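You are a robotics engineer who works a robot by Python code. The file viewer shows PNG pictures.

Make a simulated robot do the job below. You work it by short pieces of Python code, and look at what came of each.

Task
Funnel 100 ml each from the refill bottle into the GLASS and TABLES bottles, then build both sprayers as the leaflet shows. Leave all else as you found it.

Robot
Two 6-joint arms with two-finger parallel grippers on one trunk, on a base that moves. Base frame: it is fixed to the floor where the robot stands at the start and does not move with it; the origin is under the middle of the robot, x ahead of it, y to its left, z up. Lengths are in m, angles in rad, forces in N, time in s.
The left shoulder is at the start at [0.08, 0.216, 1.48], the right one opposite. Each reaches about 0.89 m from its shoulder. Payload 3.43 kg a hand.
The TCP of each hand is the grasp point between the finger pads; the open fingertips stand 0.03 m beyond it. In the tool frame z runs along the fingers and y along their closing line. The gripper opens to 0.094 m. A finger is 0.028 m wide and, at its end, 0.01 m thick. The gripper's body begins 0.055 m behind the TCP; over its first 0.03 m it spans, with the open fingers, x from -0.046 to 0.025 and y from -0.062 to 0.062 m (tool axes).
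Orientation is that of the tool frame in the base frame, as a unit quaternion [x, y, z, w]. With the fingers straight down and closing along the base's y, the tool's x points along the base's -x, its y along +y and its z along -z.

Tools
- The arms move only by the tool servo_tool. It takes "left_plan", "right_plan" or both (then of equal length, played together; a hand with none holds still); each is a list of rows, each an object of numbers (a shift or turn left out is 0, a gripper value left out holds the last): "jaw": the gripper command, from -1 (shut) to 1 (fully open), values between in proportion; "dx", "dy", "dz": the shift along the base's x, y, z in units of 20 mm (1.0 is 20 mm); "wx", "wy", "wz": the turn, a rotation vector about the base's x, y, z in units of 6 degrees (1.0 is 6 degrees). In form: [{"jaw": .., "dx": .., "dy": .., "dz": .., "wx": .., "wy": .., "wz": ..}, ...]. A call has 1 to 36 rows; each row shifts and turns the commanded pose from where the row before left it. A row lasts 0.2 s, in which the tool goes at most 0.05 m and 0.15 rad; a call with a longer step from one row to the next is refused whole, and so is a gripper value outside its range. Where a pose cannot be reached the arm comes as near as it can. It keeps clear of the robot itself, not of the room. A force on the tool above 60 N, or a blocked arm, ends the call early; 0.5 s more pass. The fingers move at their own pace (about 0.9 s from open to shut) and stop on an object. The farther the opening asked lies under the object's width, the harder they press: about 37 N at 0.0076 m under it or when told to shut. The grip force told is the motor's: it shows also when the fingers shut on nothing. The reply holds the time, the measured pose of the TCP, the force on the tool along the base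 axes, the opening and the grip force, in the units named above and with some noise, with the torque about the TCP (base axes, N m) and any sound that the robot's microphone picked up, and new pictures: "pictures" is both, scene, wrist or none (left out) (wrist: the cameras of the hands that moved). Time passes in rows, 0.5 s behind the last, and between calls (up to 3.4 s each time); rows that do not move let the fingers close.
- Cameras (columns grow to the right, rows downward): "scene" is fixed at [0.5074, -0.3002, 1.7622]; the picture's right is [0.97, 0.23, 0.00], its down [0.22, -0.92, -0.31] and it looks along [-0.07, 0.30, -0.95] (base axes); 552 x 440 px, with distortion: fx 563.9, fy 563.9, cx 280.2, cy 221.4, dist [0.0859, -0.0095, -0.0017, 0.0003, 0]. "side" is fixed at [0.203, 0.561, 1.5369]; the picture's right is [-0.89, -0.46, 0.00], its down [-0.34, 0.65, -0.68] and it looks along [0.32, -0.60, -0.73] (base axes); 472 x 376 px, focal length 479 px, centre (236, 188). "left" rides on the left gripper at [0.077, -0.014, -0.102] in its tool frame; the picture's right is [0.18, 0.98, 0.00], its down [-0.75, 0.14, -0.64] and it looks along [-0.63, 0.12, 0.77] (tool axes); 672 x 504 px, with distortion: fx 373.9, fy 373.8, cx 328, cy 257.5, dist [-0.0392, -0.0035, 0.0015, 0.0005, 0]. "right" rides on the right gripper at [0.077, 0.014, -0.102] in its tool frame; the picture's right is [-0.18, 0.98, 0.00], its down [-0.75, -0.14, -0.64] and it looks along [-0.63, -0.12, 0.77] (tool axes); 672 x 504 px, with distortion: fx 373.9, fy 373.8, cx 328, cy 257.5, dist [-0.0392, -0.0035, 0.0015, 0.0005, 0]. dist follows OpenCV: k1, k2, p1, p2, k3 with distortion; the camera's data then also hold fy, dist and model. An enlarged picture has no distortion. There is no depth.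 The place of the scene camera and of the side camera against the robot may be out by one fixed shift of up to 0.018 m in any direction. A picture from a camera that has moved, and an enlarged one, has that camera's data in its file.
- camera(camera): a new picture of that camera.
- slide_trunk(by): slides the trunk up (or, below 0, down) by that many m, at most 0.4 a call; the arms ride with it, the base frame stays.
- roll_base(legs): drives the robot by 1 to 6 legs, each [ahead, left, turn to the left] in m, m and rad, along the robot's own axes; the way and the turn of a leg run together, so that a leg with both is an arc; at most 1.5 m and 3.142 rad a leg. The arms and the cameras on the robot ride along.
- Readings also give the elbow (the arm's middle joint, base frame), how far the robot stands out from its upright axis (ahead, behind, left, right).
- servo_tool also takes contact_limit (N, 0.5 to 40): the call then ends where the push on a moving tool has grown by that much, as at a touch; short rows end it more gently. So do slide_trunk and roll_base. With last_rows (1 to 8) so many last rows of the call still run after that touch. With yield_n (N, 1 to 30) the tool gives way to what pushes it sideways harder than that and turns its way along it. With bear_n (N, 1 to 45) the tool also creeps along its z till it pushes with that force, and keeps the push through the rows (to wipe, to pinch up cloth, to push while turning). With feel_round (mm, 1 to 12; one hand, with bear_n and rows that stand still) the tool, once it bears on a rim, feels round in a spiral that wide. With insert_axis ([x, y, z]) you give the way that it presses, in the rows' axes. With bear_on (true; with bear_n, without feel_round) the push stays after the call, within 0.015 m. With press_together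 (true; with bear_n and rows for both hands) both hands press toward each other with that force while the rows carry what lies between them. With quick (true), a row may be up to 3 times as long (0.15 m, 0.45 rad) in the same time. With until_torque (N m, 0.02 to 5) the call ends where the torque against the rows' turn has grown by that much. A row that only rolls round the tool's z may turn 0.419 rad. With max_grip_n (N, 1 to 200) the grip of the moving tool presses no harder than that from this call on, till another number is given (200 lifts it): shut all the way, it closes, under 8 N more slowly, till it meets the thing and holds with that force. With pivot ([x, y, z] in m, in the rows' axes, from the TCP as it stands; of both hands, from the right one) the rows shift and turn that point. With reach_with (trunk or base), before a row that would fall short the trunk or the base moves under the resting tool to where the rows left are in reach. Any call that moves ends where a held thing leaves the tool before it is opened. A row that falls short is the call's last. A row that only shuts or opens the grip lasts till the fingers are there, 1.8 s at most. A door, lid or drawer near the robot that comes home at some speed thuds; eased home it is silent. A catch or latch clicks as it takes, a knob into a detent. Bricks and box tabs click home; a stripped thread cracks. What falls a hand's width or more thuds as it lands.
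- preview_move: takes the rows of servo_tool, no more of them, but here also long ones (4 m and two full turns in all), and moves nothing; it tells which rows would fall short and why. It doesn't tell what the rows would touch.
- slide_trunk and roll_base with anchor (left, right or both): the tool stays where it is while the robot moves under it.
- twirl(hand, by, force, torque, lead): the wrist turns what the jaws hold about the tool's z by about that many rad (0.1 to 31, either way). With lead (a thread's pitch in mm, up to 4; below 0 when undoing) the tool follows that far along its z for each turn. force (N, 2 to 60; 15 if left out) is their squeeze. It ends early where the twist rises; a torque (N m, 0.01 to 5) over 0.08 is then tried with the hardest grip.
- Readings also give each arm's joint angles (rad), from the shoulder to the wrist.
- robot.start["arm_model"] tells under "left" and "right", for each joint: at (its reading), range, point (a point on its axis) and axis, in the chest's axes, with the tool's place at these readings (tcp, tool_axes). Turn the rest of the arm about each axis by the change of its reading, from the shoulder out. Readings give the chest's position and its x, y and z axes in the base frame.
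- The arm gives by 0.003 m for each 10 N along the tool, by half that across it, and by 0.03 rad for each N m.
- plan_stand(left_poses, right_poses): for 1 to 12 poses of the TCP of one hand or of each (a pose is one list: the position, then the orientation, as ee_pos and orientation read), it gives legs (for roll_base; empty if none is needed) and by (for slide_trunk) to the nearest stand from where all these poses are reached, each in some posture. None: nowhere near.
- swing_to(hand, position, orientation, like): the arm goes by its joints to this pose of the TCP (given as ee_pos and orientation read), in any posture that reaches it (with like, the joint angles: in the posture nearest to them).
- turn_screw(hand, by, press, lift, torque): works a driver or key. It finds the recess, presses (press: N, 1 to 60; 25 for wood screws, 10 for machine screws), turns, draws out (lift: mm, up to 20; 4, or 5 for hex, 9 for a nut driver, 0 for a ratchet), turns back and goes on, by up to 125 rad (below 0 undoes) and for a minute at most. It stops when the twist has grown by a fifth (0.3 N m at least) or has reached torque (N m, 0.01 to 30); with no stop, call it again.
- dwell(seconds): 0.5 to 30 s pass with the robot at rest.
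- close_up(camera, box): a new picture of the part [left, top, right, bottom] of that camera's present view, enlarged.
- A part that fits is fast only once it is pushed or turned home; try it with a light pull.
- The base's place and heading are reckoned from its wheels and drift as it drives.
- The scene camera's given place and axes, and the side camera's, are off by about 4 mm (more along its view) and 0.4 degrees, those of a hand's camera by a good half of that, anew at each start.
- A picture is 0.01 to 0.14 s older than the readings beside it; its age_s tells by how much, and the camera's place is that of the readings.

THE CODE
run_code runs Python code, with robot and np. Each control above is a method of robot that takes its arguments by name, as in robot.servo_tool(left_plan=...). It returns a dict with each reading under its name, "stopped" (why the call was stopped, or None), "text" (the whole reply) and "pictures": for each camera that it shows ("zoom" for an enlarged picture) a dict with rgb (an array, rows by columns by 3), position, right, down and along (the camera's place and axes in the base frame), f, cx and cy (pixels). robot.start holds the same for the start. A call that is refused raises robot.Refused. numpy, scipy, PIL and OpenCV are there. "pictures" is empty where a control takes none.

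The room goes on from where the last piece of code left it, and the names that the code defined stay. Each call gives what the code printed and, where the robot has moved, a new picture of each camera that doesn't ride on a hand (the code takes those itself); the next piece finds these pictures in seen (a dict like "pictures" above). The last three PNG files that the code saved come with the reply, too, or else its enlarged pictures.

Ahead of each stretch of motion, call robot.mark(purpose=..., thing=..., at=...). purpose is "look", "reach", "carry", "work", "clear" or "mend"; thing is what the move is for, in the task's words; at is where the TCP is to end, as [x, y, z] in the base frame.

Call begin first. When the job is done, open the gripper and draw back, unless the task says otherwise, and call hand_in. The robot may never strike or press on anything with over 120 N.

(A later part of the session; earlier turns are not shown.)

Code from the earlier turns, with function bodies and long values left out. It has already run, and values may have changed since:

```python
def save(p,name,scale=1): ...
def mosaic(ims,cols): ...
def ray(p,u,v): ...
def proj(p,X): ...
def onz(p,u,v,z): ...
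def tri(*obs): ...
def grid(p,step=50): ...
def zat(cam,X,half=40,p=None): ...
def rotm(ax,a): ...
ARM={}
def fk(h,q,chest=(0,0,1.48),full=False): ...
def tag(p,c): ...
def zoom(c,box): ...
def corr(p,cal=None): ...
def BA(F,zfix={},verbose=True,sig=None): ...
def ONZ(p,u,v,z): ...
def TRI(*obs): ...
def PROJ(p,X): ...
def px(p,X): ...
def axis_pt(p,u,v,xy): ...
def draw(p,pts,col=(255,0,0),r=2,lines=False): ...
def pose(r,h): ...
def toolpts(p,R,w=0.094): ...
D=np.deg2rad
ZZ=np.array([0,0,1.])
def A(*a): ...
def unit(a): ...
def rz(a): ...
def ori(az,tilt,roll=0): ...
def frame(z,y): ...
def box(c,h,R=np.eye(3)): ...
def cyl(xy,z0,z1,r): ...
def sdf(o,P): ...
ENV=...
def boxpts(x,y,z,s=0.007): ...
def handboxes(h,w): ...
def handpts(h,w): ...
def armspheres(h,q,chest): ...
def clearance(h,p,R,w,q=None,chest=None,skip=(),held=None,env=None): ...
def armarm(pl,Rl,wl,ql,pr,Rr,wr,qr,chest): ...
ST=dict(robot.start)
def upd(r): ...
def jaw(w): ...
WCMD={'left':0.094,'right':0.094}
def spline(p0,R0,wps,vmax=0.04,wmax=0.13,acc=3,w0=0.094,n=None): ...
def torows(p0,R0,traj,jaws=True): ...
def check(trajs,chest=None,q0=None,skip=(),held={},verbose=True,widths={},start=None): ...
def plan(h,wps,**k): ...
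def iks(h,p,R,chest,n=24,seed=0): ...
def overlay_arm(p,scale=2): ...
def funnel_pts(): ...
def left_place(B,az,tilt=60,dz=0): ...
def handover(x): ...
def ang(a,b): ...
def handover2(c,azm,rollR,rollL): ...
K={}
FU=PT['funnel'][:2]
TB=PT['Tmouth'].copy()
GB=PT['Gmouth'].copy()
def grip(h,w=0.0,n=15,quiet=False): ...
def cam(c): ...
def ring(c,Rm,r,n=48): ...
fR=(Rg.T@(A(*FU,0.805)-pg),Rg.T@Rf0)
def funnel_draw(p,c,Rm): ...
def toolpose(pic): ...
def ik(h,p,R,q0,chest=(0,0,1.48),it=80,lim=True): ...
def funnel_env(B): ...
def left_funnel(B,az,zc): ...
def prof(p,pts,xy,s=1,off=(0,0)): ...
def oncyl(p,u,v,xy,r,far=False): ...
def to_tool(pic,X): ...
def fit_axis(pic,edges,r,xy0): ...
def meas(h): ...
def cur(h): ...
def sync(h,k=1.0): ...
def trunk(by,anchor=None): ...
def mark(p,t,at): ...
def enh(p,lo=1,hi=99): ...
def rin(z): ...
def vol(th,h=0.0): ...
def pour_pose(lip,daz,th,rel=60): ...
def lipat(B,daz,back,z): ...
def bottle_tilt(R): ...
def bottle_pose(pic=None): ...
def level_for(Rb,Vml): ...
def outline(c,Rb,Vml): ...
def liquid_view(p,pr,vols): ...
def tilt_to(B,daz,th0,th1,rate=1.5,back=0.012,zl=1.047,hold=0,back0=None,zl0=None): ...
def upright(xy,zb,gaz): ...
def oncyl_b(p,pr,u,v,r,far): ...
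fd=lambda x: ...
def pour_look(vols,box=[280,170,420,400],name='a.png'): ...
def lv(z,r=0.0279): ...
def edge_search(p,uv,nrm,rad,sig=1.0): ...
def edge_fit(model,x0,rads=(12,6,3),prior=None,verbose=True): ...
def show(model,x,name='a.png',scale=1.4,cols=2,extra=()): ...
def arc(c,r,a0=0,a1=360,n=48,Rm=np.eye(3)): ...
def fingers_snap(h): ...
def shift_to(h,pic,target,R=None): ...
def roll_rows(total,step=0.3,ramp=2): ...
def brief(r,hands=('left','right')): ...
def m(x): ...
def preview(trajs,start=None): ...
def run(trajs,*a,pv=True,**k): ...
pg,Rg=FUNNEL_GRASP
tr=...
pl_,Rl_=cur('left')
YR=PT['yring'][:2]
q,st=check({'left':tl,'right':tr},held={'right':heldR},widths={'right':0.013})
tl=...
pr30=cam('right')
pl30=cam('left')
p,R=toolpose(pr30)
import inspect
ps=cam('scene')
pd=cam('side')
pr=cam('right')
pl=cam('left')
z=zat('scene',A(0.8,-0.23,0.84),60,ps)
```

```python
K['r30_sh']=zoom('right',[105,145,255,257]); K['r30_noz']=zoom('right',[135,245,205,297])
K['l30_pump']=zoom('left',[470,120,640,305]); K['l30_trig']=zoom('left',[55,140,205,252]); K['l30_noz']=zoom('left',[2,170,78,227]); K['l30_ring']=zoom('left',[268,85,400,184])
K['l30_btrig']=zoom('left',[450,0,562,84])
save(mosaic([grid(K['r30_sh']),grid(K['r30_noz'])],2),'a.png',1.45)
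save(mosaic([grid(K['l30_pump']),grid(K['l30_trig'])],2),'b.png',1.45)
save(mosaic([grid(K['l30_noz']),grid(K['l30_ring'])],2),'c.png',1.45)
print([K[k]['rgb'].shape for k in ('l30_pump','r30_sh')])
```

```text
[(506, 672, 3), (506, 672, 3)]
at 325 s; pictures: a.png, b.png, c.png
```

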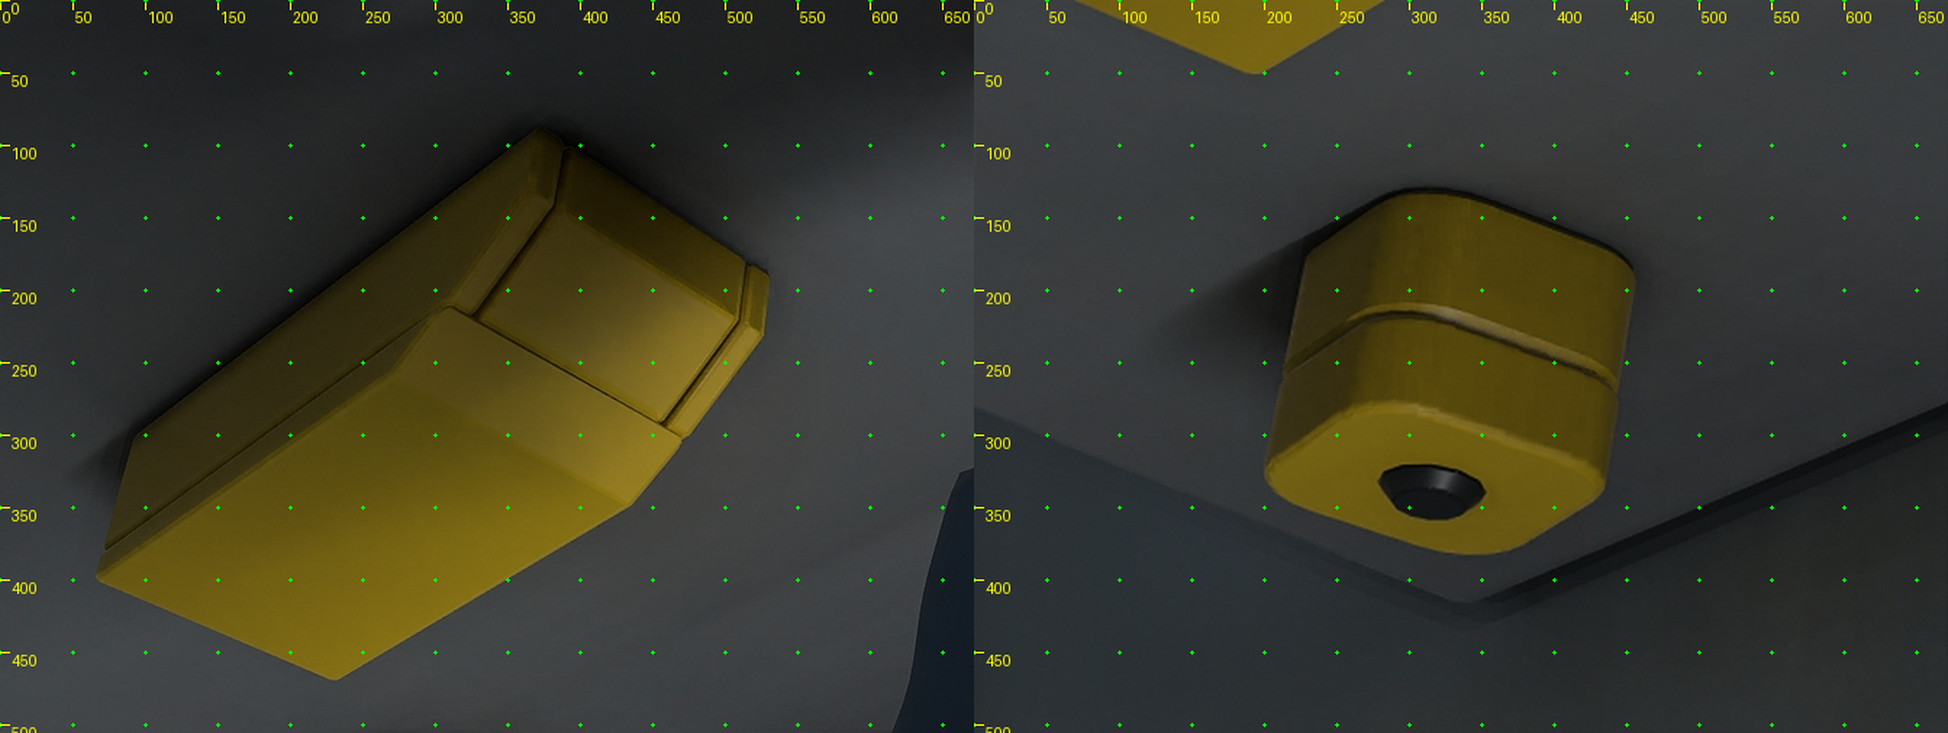

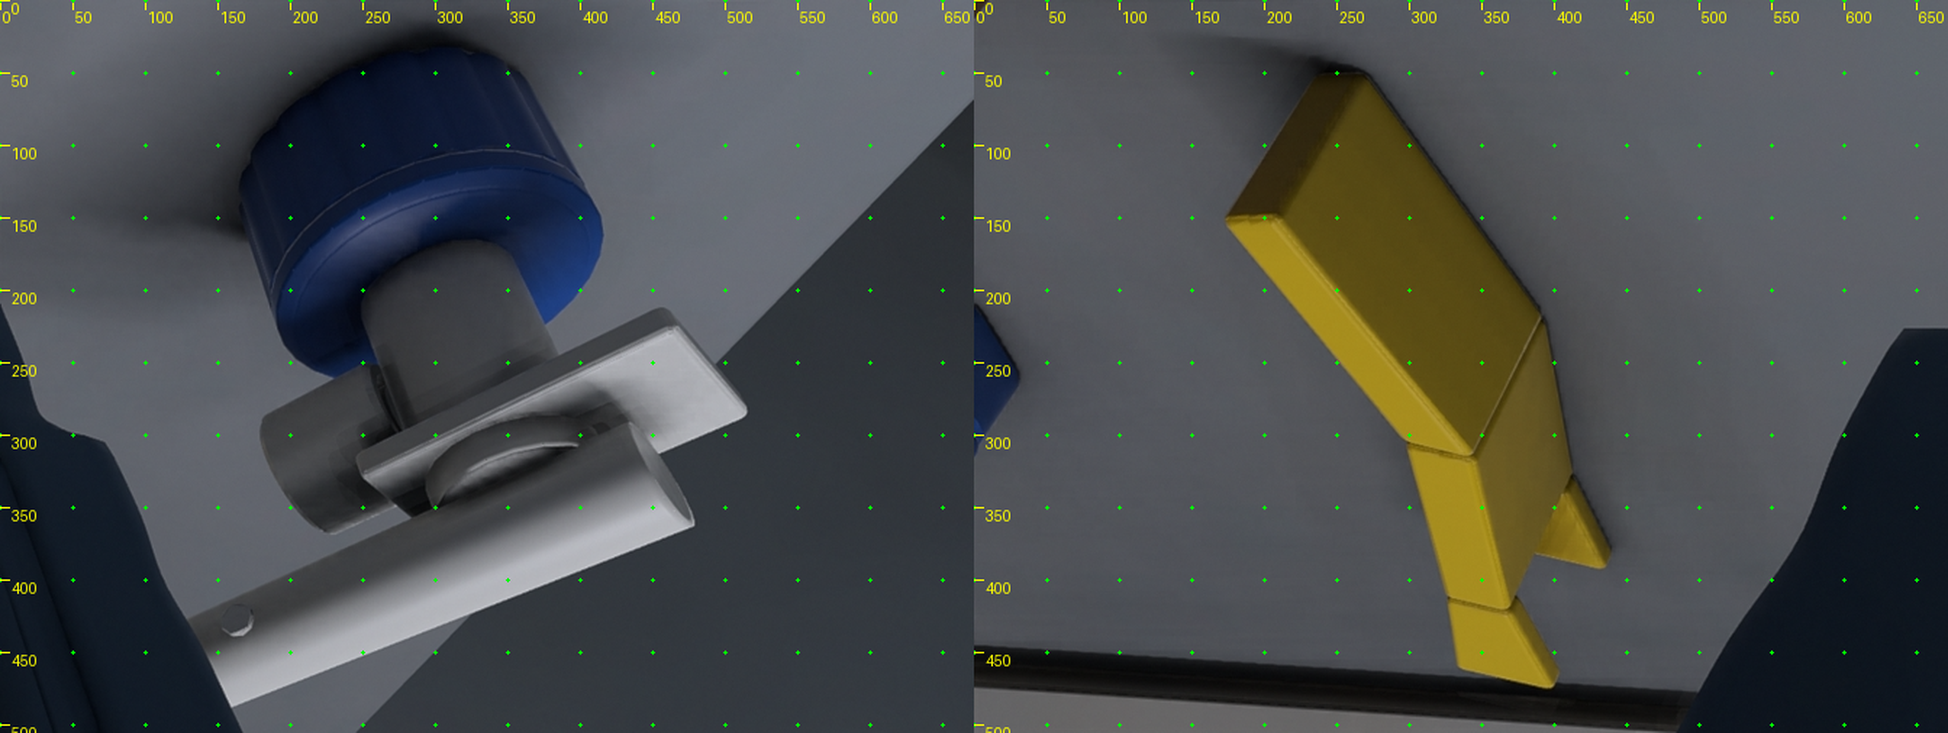

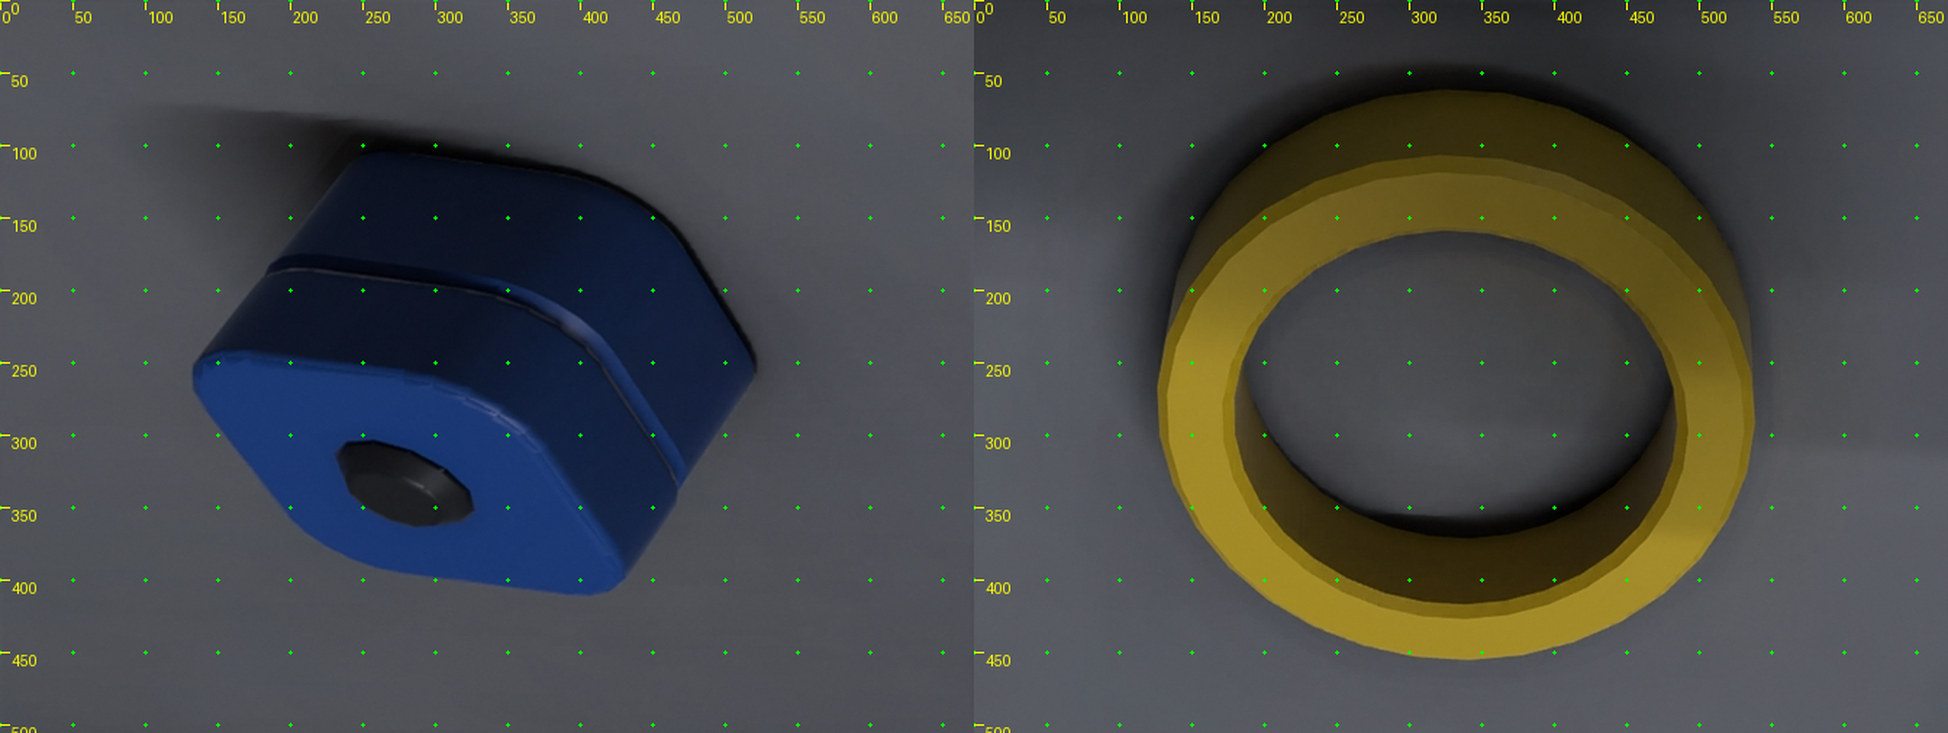

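```python
p,R=cur('right')
tr={'right':plan('right',[(p+A(0.001,-0.0004,-0.008),R)],vmax=0.003)}
mark('carry','funnel',p+A(0.001,0,-0.007))
r=run(tr,jaws=False,contact_limit=2.5)
z=zat('side',A(0.806,-0.231,0.825),35); save(z,'a.png',1.5)
```

```text
t=325.9 stopped=stopped in row 4 (right hand): the force on the tool changed by as much as was asked; the commanded pose now lies on the row's line, as far along as the tool got chest=1.274
 right p=[0.7991, -0.2303, 0.8836] q=[-0.    1.07  0.    0.45 -0.09 -1.19  0.28] w=0.0123 g=14.2 F=[1.3, 0.7, 0.1] T=[0.01, 0.0, 0.0]
 stopped in row 4 (right hand): the force on the tool changed by as much as was asked; the commanded pose now lies on the row's line, as far along as the tool got
  off(mm,deg) right [ 0.5 -0.3  2.5] [0.01 0.1  0.04]
at 326 s; pictures: scene, side, a.png
```

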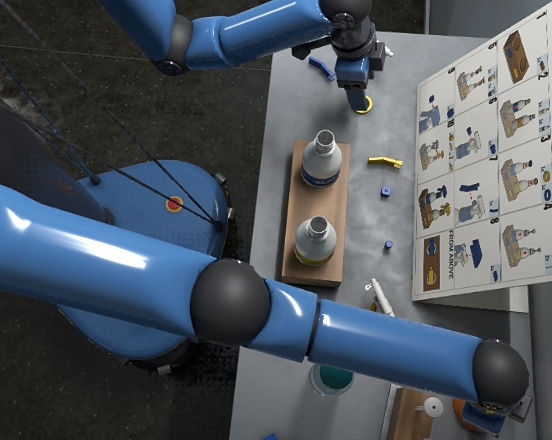

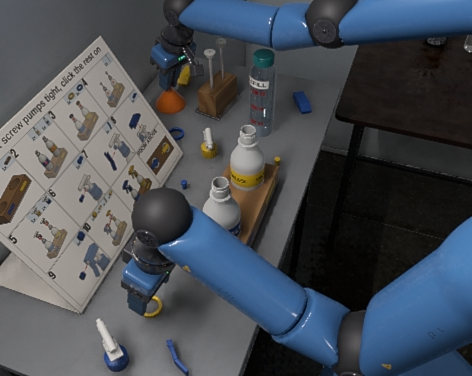

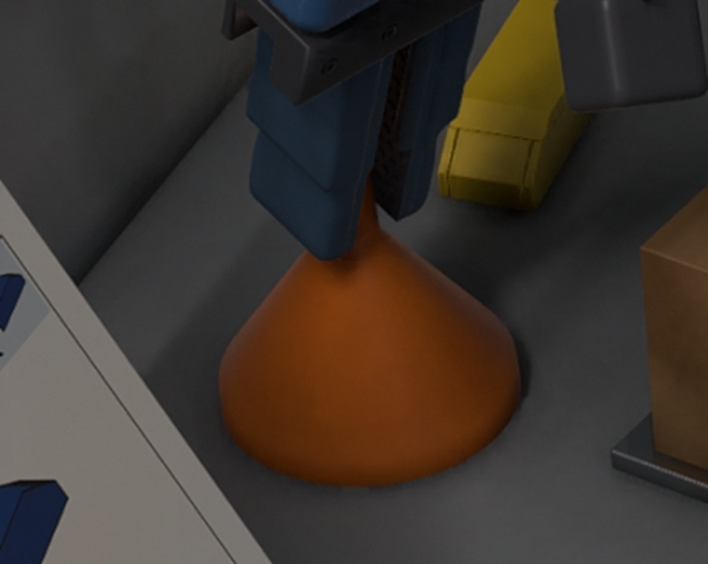

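```python
ENV['funnel']=cyl((0.805,-0.232),0.8,0.84,0.037); ENV['funnel2']=cyl((0.805,-0.232),0.84,0.888,0.012)
for h in ARM:
    p,R,pts,axs=fk(h,ST[h+'_joint angles'],ST['chest position'],True); print(h,np.round(pts,3),np.round(p,3), np.linalg.norm(p-pts[5]))
BRg=A(0.7279,-0.1398,0.80)
qR=np.array(ST['right_joint angles'])
out=[]
for ch in (1.274,1.30,1.335):
  for az in (-20,0,15,30,45,60):
    for tilt in (0,5,10,15,20):
        R=ori(az,tilt); p=BRg+A(0,0,0.002)+ZZ*0.014*np.sin(D(tilt))*0.6-R[:,2]*0.03
        q,e=ik('right',p,R,qR,(0,0,ch))
        if e<1e-3:
            c=clearance('right',p,R,0.052,q,A(0,0,ch),skip=('table','bring'))
            out.append((ch,az,tilt,np.round(q,2),c[:2]))
for o in out: print(o)
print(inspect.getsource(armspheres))
```

```text
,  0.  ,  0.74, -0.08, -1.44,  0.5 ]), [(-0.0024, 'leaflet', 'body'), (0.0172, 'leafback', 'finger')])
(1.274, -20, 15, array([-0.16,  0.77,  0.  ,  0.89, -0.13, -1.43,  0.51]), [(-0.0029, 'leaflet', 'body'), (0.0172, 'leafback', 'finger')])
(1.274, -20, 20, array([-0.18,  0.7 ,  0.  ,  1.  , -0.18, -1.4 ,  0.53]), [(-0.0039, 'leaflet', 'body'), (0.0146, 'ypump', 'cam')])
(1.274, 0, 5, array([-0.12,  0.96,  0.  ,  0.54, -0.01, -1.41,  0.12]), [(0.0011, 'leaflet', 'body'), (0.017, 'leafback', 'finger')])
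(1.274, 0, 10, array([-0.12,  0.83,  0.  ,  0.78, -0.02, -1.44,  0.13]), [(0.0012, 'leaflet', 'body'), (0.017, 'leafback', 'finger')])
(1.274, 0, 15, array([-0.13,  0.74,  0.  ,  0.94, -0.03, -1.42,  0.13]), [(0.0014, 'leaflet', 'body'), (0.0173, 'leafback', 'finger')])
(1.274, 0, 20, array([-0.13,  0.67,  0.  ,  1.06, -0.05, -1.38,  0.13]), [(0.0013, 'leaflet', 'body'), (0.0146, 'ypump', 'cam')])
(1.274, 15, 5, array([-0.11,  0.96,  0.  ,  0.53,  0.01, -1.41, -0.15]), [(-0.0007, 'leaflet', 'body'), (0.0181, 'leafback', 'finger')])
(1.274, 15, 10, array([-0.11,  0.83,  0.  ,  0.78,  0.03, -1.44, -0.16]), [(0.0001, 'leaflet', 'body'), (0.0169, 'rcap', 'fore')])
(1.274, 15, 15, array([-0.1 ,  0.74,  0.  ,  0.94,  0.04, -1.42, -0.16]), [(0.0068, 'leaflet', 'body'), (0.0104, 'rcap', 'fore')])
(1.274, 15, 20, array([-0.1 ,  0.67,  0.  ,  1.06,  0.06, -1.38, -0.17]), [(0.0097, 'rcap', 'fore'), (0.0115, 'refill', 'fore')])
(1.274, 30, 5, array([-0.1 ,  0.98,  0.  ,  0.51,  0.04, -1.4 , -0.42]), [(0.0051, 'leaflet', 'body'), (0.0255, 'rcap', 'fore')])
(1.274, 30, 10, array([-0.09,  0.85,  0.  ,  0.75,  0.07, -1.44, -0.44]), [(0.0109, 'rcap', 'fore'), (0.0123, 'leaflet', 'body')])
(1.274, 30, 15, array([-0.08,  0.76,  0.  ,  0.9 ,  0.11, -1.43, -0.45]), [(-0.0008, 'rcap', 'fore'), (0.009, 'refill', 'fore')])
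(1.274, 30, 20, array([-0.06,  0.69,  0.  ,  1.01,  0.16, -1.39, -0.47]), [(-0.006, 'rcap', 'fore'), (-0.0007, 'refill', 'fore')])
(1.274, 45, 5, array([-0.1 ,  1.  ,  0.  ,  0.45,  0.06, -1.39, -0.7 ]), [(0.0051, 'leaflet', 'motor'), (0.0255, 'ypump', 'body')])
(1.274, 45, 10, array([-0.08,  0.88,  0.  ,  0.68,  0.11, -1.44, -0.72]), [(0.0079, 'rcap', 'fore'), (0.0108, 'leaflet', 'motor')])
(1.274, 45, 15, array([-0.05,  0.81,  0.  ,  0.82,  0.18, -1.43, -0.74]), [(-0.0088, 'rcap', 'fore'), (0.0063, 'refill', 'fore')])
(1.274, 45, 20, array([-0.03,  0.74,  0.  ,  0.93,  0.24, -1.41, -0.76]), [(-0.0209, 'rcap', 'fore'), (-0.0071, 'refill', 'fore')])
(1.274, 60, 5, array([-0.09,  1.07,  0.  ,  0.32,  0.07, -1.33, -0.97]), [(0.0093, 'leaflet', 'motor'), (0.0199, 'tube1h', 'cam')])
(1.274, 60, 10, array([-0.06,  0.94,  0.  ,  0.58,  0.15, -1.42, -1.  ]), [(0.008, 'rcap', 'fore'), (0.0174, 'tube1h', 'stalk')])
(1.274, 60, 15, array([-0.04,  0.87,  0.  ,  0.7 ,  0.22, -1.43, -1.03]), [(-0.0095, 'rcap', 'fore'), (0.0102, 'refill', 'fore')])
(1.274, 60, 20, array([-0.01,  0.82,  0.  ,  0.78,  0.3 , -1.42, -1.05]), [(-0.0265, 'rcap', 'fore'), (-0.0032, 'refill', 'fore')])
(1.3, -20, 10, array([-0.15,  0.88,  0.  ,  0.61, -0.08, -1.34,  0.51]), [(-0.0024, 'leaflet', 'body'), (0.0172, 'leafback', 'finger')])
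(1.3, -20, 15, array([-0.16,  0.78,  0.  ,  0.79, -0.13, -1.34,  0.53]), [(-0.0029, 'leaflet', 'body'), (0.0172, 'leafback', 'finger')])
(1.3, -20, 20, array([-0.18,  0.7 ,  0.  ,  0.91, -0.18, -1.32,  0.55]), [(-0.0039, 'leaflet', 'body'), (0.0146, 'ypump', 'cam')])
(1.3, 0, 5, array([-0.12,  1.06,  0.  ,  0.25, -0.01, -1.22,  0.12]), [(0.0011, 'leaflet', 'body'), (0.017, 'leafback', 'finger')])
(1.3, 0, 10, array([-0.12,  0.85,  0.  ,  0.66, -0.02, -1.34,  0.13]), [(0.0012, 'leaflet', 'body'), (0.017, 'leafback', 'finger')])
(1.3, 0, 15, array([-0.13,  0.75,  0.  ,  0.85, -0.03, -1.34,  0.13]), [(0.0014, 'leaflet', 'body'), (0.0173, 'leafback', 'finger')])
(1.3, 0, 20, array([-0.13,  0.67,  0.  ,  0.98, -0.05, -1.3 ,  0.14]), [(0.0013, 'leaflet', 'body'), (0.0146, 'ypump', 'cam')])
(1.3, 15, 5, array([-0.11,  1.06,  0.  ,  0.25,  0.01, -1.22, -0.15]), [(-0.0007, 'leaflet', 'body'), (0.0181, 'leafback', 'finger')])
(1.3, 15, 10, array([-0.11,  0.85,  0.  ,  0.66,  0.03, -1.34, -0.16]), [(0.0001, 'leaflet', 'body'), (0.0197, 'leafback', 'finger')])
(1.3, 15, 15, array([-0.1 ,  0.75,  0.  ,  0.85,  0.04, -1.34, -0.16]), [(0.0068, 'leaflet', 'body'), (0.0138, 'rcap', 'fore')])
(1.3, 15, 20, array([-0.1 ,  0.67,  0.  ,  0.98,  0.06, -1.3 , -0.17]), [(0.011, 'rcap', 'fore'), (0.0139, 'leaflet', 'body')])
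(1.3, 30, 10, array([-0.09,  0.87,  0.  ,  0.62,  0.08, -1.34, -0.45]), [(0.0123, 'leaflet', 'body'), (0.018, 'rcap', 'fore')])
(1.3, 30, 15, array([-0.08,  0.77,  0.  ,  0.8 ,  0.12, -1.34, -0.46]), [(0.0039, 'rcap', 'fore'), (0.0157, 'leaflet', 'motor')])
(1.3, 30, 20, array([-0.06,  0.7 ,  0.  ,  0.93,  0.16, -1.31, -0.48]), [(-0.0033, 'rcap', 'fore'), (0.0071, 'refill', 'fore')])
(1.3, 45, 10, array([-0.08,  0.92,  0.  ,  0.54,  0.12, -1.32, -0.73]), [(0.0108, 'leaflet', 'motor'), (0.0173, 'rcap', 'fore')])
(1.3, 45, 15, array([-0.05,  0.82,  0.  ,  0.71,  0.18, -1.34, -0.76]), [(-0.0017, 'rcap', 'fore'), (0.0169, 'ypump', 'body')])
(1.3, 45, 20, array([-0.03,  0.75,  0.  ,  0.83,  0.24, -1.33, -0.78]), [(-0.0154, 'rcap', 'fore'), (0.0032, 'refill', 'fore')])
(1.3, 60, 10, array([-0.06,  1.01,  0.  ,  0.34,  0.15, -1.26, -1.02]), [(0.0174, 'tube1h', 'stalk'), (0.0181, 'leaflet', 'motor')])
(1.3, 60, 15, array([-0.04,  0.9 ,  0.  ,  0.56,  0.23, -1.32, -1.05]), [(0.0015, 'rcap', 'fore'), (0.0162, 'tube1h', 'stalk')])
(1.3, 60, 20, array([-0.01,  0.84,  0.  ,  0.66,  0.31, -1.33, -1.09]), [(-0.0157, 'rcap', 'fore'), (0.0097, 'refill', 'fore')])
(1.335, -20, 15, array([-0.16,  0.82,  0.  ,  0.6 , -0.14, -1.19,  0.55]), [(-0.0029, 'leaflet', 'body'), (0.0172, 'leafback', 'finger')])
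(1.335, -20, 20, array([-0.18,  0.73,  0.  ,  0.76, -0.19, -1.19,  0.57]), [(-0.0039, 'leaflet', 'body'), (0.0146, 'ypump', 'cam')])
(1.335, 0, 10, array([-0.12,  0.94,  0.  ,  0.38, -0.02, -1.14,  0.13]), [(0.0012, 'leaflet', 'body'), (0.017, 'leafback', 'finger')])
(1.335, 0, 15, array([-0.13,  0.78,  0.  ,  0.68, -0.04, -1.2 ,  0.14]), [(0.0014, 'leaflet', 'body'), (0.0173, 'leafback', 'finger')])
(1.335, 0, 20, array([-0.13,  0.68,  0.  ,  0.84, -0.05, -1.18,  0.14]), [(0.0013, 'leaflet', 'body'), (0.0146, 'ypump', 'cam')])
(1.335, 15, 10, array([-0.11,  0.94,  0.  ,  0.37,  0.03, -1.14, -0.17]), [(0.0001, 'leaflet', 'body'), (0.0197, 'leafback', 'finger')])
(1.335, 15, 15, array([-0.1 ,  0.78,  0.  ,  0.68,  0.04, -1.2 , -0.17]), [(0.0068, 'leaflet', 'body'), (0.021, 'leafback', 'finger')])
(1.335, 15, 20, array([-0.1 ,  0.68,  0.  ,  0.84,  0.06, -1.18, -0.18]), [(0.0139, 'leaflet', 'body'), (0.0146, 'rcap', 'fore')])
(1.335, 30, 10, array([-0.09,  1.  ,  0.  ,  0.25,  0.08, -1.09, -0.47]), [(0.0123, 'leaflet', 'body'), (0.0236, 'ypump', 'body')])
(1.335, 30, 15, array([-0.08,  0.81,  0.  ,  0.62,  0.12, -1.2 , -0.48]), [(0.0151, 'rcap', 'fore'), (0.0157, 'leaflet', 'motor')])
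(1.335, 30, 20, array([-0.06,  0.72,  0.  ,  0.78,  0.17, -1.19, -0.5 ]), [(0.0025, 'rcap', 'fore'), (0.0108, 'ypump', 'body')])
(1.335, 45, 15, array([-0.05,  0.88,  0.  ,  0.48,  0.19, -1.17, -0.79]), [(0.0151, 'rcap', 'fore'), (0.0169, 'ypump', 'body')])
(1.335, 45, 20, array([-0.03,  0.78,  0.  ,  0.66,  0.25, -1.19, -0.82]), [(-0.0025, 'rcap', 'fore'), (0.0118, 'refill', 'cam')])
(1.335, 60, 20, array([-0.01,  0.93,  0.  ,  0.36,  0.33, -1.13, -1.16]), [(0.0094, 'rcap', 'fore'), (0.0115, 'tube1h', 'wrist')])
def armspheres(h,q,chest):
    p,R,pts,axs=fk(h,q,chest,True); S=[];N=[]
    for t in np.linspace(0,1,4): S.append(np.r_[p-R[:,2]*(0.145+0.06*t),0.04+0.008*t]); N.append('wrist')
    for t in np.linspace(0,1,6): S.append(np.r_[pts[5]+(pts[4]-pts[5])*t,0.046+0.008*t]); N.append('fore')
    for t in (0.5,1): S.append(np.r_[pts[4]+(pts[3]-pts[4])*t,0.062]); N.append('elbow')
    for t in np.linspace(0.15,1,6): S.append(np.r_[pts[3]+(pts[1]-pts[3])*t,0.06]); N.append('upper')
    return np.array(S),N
at 326 s; pictures: none, as the robot has not moved
```

```python
p,R=cur('right')
mark('clear','funnel',p+A(0,0,0.07))
grip('right',0.052,15)
r=trunk(0.07,anchor='left')
pr=cam('right'); pl31=cam('left')
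K['l31_ring']=zat('left',A(0.5225,0.2607,0.805),66,pl31)
def ringmodel(pics,ro=0.0197,ri=0.01425):
    def m(x):
        out=[]
        for p in pics:
            c=A(x[0],x[1],x[2]); 
            cp=corr(p)['position']; a=np.rad2deg(np.arctan2(cp[1]-x[1],cp[0]-x[0]))
            out+=[(p,arc(c+A(0,0,0.0067),ro,a+100,a+260)),(p,arc(c+A(0,0,0.0006),ro,a-65,a+65)),(p,arc(c+A(0,0,0.0067),ri,a-60,a+60))]
        return out
    return m
m=ringmodel([K['l31_ring']]); x=edge_fit(m,[0.5225,0.2607,0.80],rads=(30,12,5),prior=[1,1,0.0005])
m2=ringmodel([K['l30_ring']]); x2=edge_fit(m2,[0.5225,0.2607,0.80],rads=(30,12,5),prior=[1,1,0.0005])
show(m,x,extra=[pr])
```

```text
t=326.9 stopped=None chest=1.274
 right p=[0.799, -0.23, 0.8836] q=[-0.    1.08  0.    0.44 -0.09 -1.18  0.28] w=0.0518 g=0.2 F=[1.0, -0.2, 1.0] mean=[0.07, 0.12, 0.07] T=[-0.01, 0.0, 0.0]
t=328.7 stopped=None chest=1.340
 left p=[0.5131, 0.2587, 0.8779] q=[ 0.11  0.11  0.    1.86  0.03 -1.73 -0.1 ] w=0.0560 g=0.1 F=[-0.1, 0.0, -0.2] T=[-0.03, 0.0, 0.02]
 right p=[0.7985, -0.2302, 0.954] q=[-0.    1.07  0.    0.45 -0.09 -1.19  0.28] w=0.0518 g=0.0 F=[0.6, 0.8, 0.5] T=[0.0, 0.01, -0.03]
  off left [-0.  -1.3 -0.6]
  off right [ 0.2 -0.3  4.7]
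fit [0.5229 0.2582 0.8   ] median px 0.51 n 147
fit [0.5231 0.2591 0.8003] median px 0.48 n 147
at 329 s; pictures: scene, side, a.png
```

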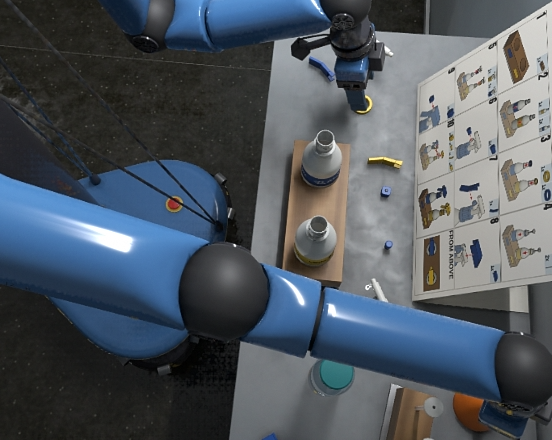

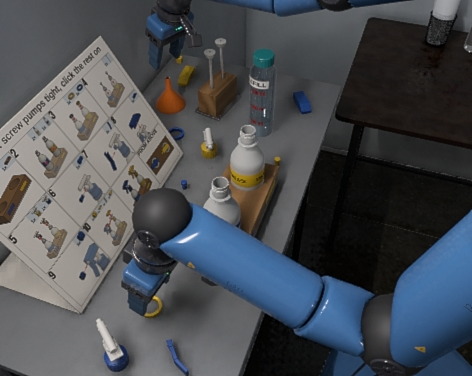

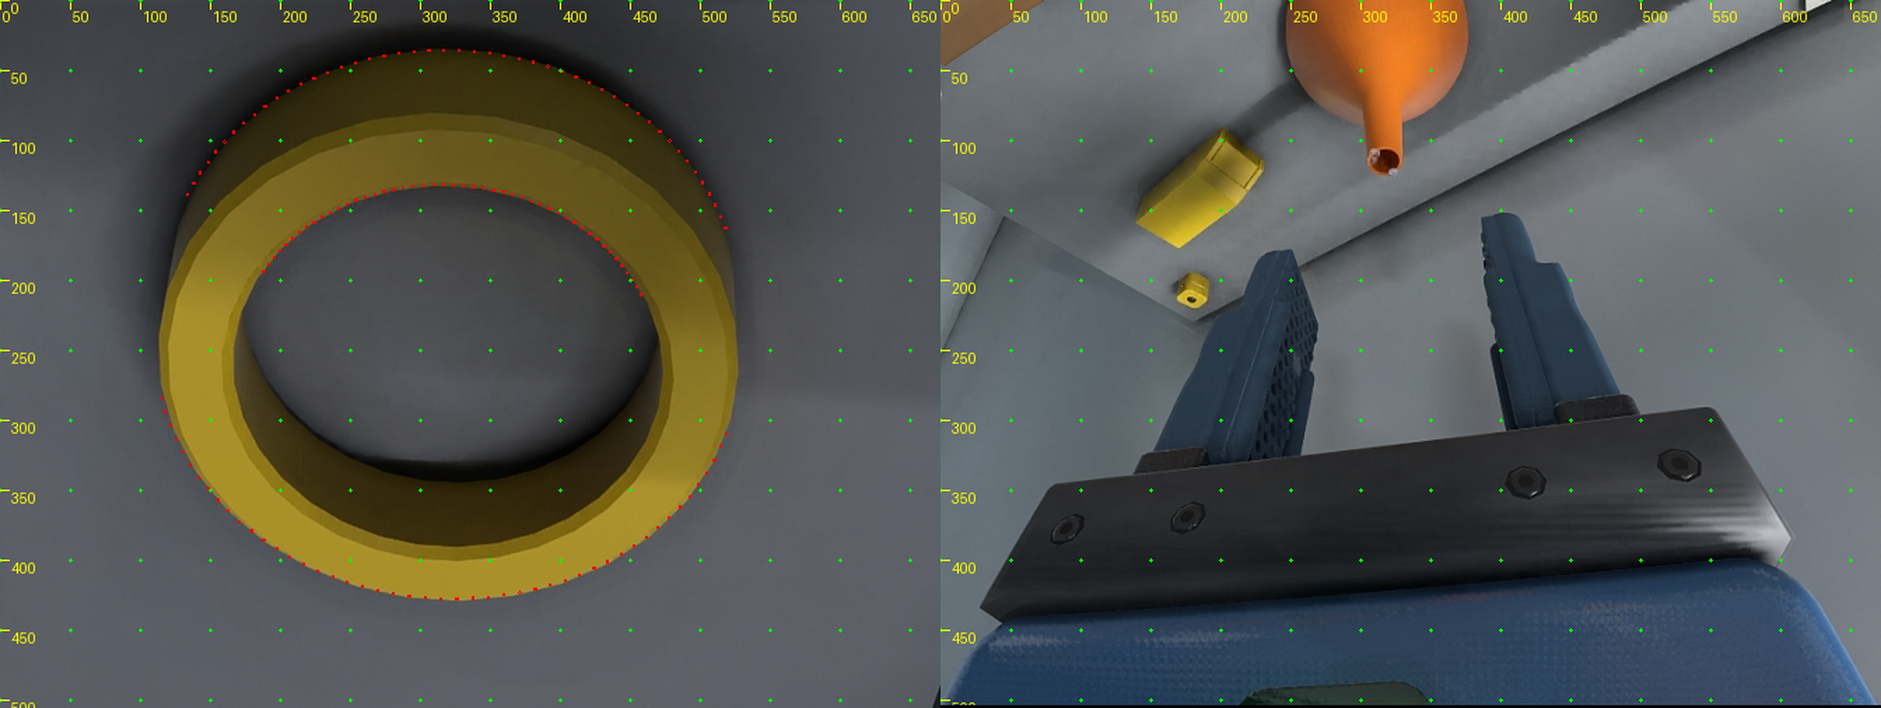

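```python
K['r31_sh']=zoom('right',[125,85,255,183]); K['r31_noz']=zoom('right',[150,185,210,230])
YRg=A(0.523,0.2592,0.80)
def ringgrasp(c,az,tilt): 
    R=ori(az,tilt); t=D(tilt)
    # lowest fingertip corner about 1.2 mm over the table, contact 4 mm toward the low corner
    tip=c+ZZ*(0.0008+0.012*np.sin(t))+rz(az)@A(1,0,0)*(0.005*min(1,tilt/15))
    return tip-R[:,2]*0.03,R
for ch in (1.44,1.47,1.50):
  for h,B,tilt,azs in (('left',TB,0,(-30,0)),('left',TB,8,(-30,)),('right',GB,15,(25,40))):
    for az in azs:
      for dz in (0.012,-0.024):
        p,R=ringgrasp(A(B[0],B[1],B[2]+dz),az,tilt); q,e=ik(h,p,R,ST[h+'_joint angles'],(0,0,ch)); print(ch,h,tilt,az,dz,np.round(q,2),round(e,4))
pL,RL=ringgrasp(YRg,0,0); pR,RR=ringgrasp(BRg,26,15)
p0,R0=cur('right')
tr={'right':plan('right',[(A(0.775,-0.205,0.952),ori(0,18)),(A(0.735,-0.16,0.915),ori(22,15)),(pR-RR[:,2]*0.035,RR,0.054)]),
    'left':plan('left',[(pL+A(0,0,0.02),RL,0.054)])}
tr['left']=plan('left',[(pL+A(0,0,0.02),RL,0.054)],n=len(tr['right']))
check(tr); print(preview(tr))
```

```text
1.44 left 0 -30 0.012 [-0.57  0.44  0.    1.55  0.   -1.99  0.04] 0.0
1.44 left 0 -30 -0.024 [-0.57  0.41  0.    1.47  0.   -1.88  0.04] 0.0
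1.44 left 0 0 0.012 [-0.57  0.44  0.    1.55  0.   -1.99  0.57] 0.0
1.44 left 0 0 -0.024 [-0.57  0.41  0.    1.47  0.   -1.88  0.57] 0.0
1.44 left 8 -30 0.012 [-0.57  0.36  0.    1.67 -0.01 -1.89  0.04] 0.0
1.44 left 8 -30 -0.024 [-0.57  0.33  0.    1.6  -0.01 -1.79  0.04] 0.0
1.44 right 15 25 0.012 [-0.69  0.31  0.    1.73 -0.07 -1.79  0.23] 0.0
1.44 right 15 25 -0.024 [-0.69  0.28  0.    1.65 -0.06 -1.68  0.23] 0.0
1.44 right 15 40 0.012 [-0.65  0.31  0.    1.73  0.01 -1.78 -0.04] 0.0
1.44 right 15 40 -0.024 [-0.65  0.28  0.    1.66  0.01 -1.68 -0.04] 0.0
1.47 left 0 -30 0.012 [-0.57  0.42  0.    1.48  0.   -1.9   0.04] 0.0
1.47 left 0 -30 -0.024 [-0.57  0.4   0.    1.4   0.   -1.8   0.04] 0.0
1.47 left 0 0 0.012 [-0.57  0.42  0.    1.48  0.   -1.9   0.57] 0.0
1.47 left 0 0 -0.024 [-0.57  0.4   0.    1.4   0.   -1.8   0.57] 0.0
1.47 left 8 -30 0.012 [-0.57  0.33  0.    1.61 -0.01 -1.81  0.04] 0.0
1.47 left 8 -30 -0.024 [-0.57  0.31  0.    1.53 -0.01 -1.7   0.05] 0.0
1.47 right 15 25 0.012 [-0.69  0.29  0.    1.67 -0.06 -1.7   0.23] 0.0
1.47 right 15 25 -0.024 [-0.69  0.27  0.    1.58 -0.06 -1.59  0.24] 0.0
1.47 right 15 40 0.012 [-0.65  0.28  0.    1.67  0.01 -1.69 -0.04] 0.0
1.47 right 15 40 -0.024 [-0.65  0.26  0.    1.59  0.01 -1.59 -0.04] 0.0
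1.5 left 0 -30 0.012 [-0.57  0.4   0.    1.41  0.   -1.82  0.04] 0.0
1.5 left 0 -30 -0.024 [-0.57  0.39  0.    1.31  0.   -1.71  0.04] 0.0
1.5 left 0 0 0.012 [-0.57  0.4   0.    1.41  0.   -1.82  0.57] 0.0
1.5 left 0 0 -0.024 [-0.57  0.39  0.    1.31  0.   -1.71  0.57] 0.0
1.5 left 8 -30 0.012 [-0.57  0.32  0.    1.54 -0.01 -1.72  0.05] 0.0
1.5 left 8 -30 -0.024 [-0.57  0.3   0.    1.44 -0.01 -1.61  0.05] 0.0
1.5 right 15 25 0.012 [-0.69  0.27  0.    1.6  -0.06 -1.61  0.24] 0.0
1.5 right 15 25 -0.024 [-0.69  0.26  0.    1.5  -0.06 -1.5   0.25] 0.0
1.5 right 15 40 0.012 [-0.65  0.26  0.    1.6   0.01 -1.61 -0.04] 0.0
1.5 right 15 40 -0.024 [-0.65  0.25  0.    1.51  0.01 -1.5  -0.04] 0.0
rows 9 {'right': {'err': 0.0, 'dq': 0.12, 'marg': 0.26, 'err_i': 8, 'dq_i': 2, 'j': (3, 0)}, 'left': {'err': 0.0, 'dq': 0.04, 'marg': 0.14, 'err_i': 8, 'dq_i': 3, 'j': (5, 8)}} armarm (0.3107, 'leftupper', 'rightupper', 8)
  near: [('l', 'yring', 0.0134, 'finger', 8), ('r', 'leaflet', 0.0147, 'finger', 8), ('l', 'bpump', 0.0196, 'finger', 1), ('l', 'table', 0.0208, 'finger', 8), ('r', 'tube1h', 0.0249, 'body', 5), ('r', 'refill', 0.0252, 'cam', 8), ('r', 'rcap', 0.0274, 'fore', 8)]
  q: {'right': array([-0.08,  0.75,  0.  ,  0.83,  0.1 , -1.34, -0.38]), 'left': array([ 0.1 ,  0.26,  0.  ,  1.6 , -0.  , -1.86, -0.1 ])}
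every row is in reach
at 329 s; pictures: scene, side, 425_zoom.png, 426_zoom.png
```

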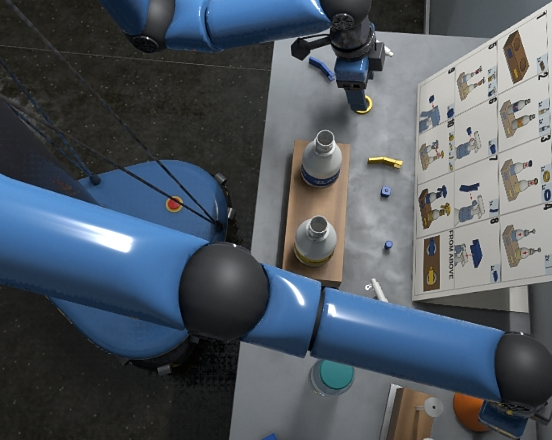

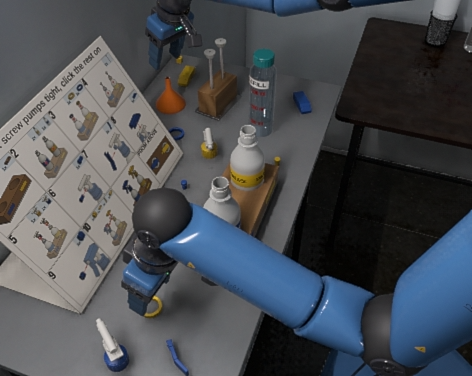

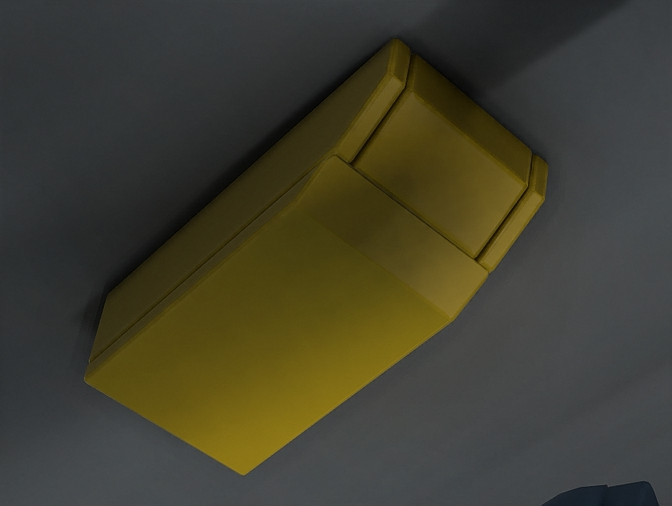

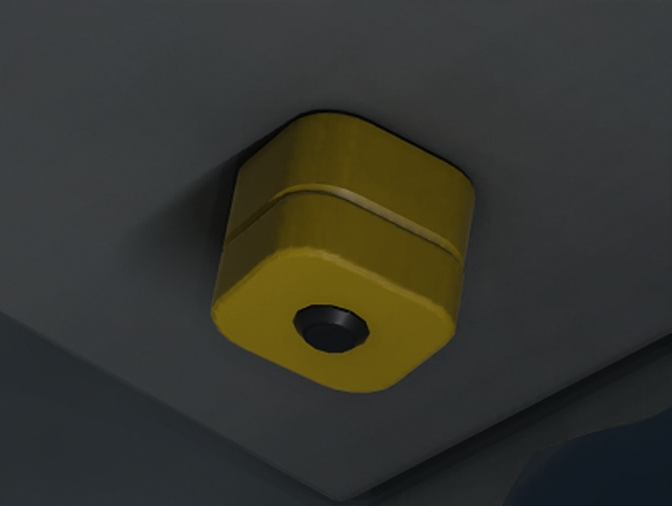

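```python
mark('reach','blue and yellow rings',pR)
r=run(tr)
pr32=cam('right'); pl32=cam('left')
K['r32_ring']=zat('right',BRg+A(0,0,0.005),75,pr32); K['l32_ring']=zat('left',YRg+A(0,0,0.005),75,pl32)
mb=ringmodel([K['r32_ring']]); xb=edge_fit(mb,BRg,rads=(30,12,5),prior=[1,1,0.0005])
my=ringmodel([K['l32_ring']]); xy=edge_fit(my,YRg,rads=(30,12,5),prior=[1,1,0.0005])
show(mb,xb,extra=[pr32]); show(my,xy,'b.png',extra=[pl32])
z=zat('side',A(0.728,-0.14,0.86),50); save(z,'c.png',1.4)
```

```text
t=331.5 stopped=None chest=1.340
 right p=[0.7164, -0.1449, 0.8694] q=[-0.08  0.74  0.    0.85  0.1  -1.35 -0.38] w=0.0536 g=0.0 F=[0.0, -0.6, 0.5] T=[-0.02, 0.02, -0.01]
 left p=[0.5229, 0.2616, 0.8504] q=[ 0.1   0.26  0.    1.6   0.   -1.86 -0.1 ] w=0.0536 g=0.0 F=[-1.1, 0.9, 0.0] T=[0.03, 0.02, -0.01]
  off(mm,deg) right [-0.9  0.1  2.7] [0.07 0.04 0.01]
  off(mm,deg) left [-0.1  2.4 -0.4] [-0.11 -0.    0.  ]
fit [ 0.7307 -0.1409  0.8   ] median px 0.49 n 147
fit [0.5243 0.2585 0.7996] median px 0.51 n 147
at 332 s; pictures: scene, side, a.png, b.png, c.png
```

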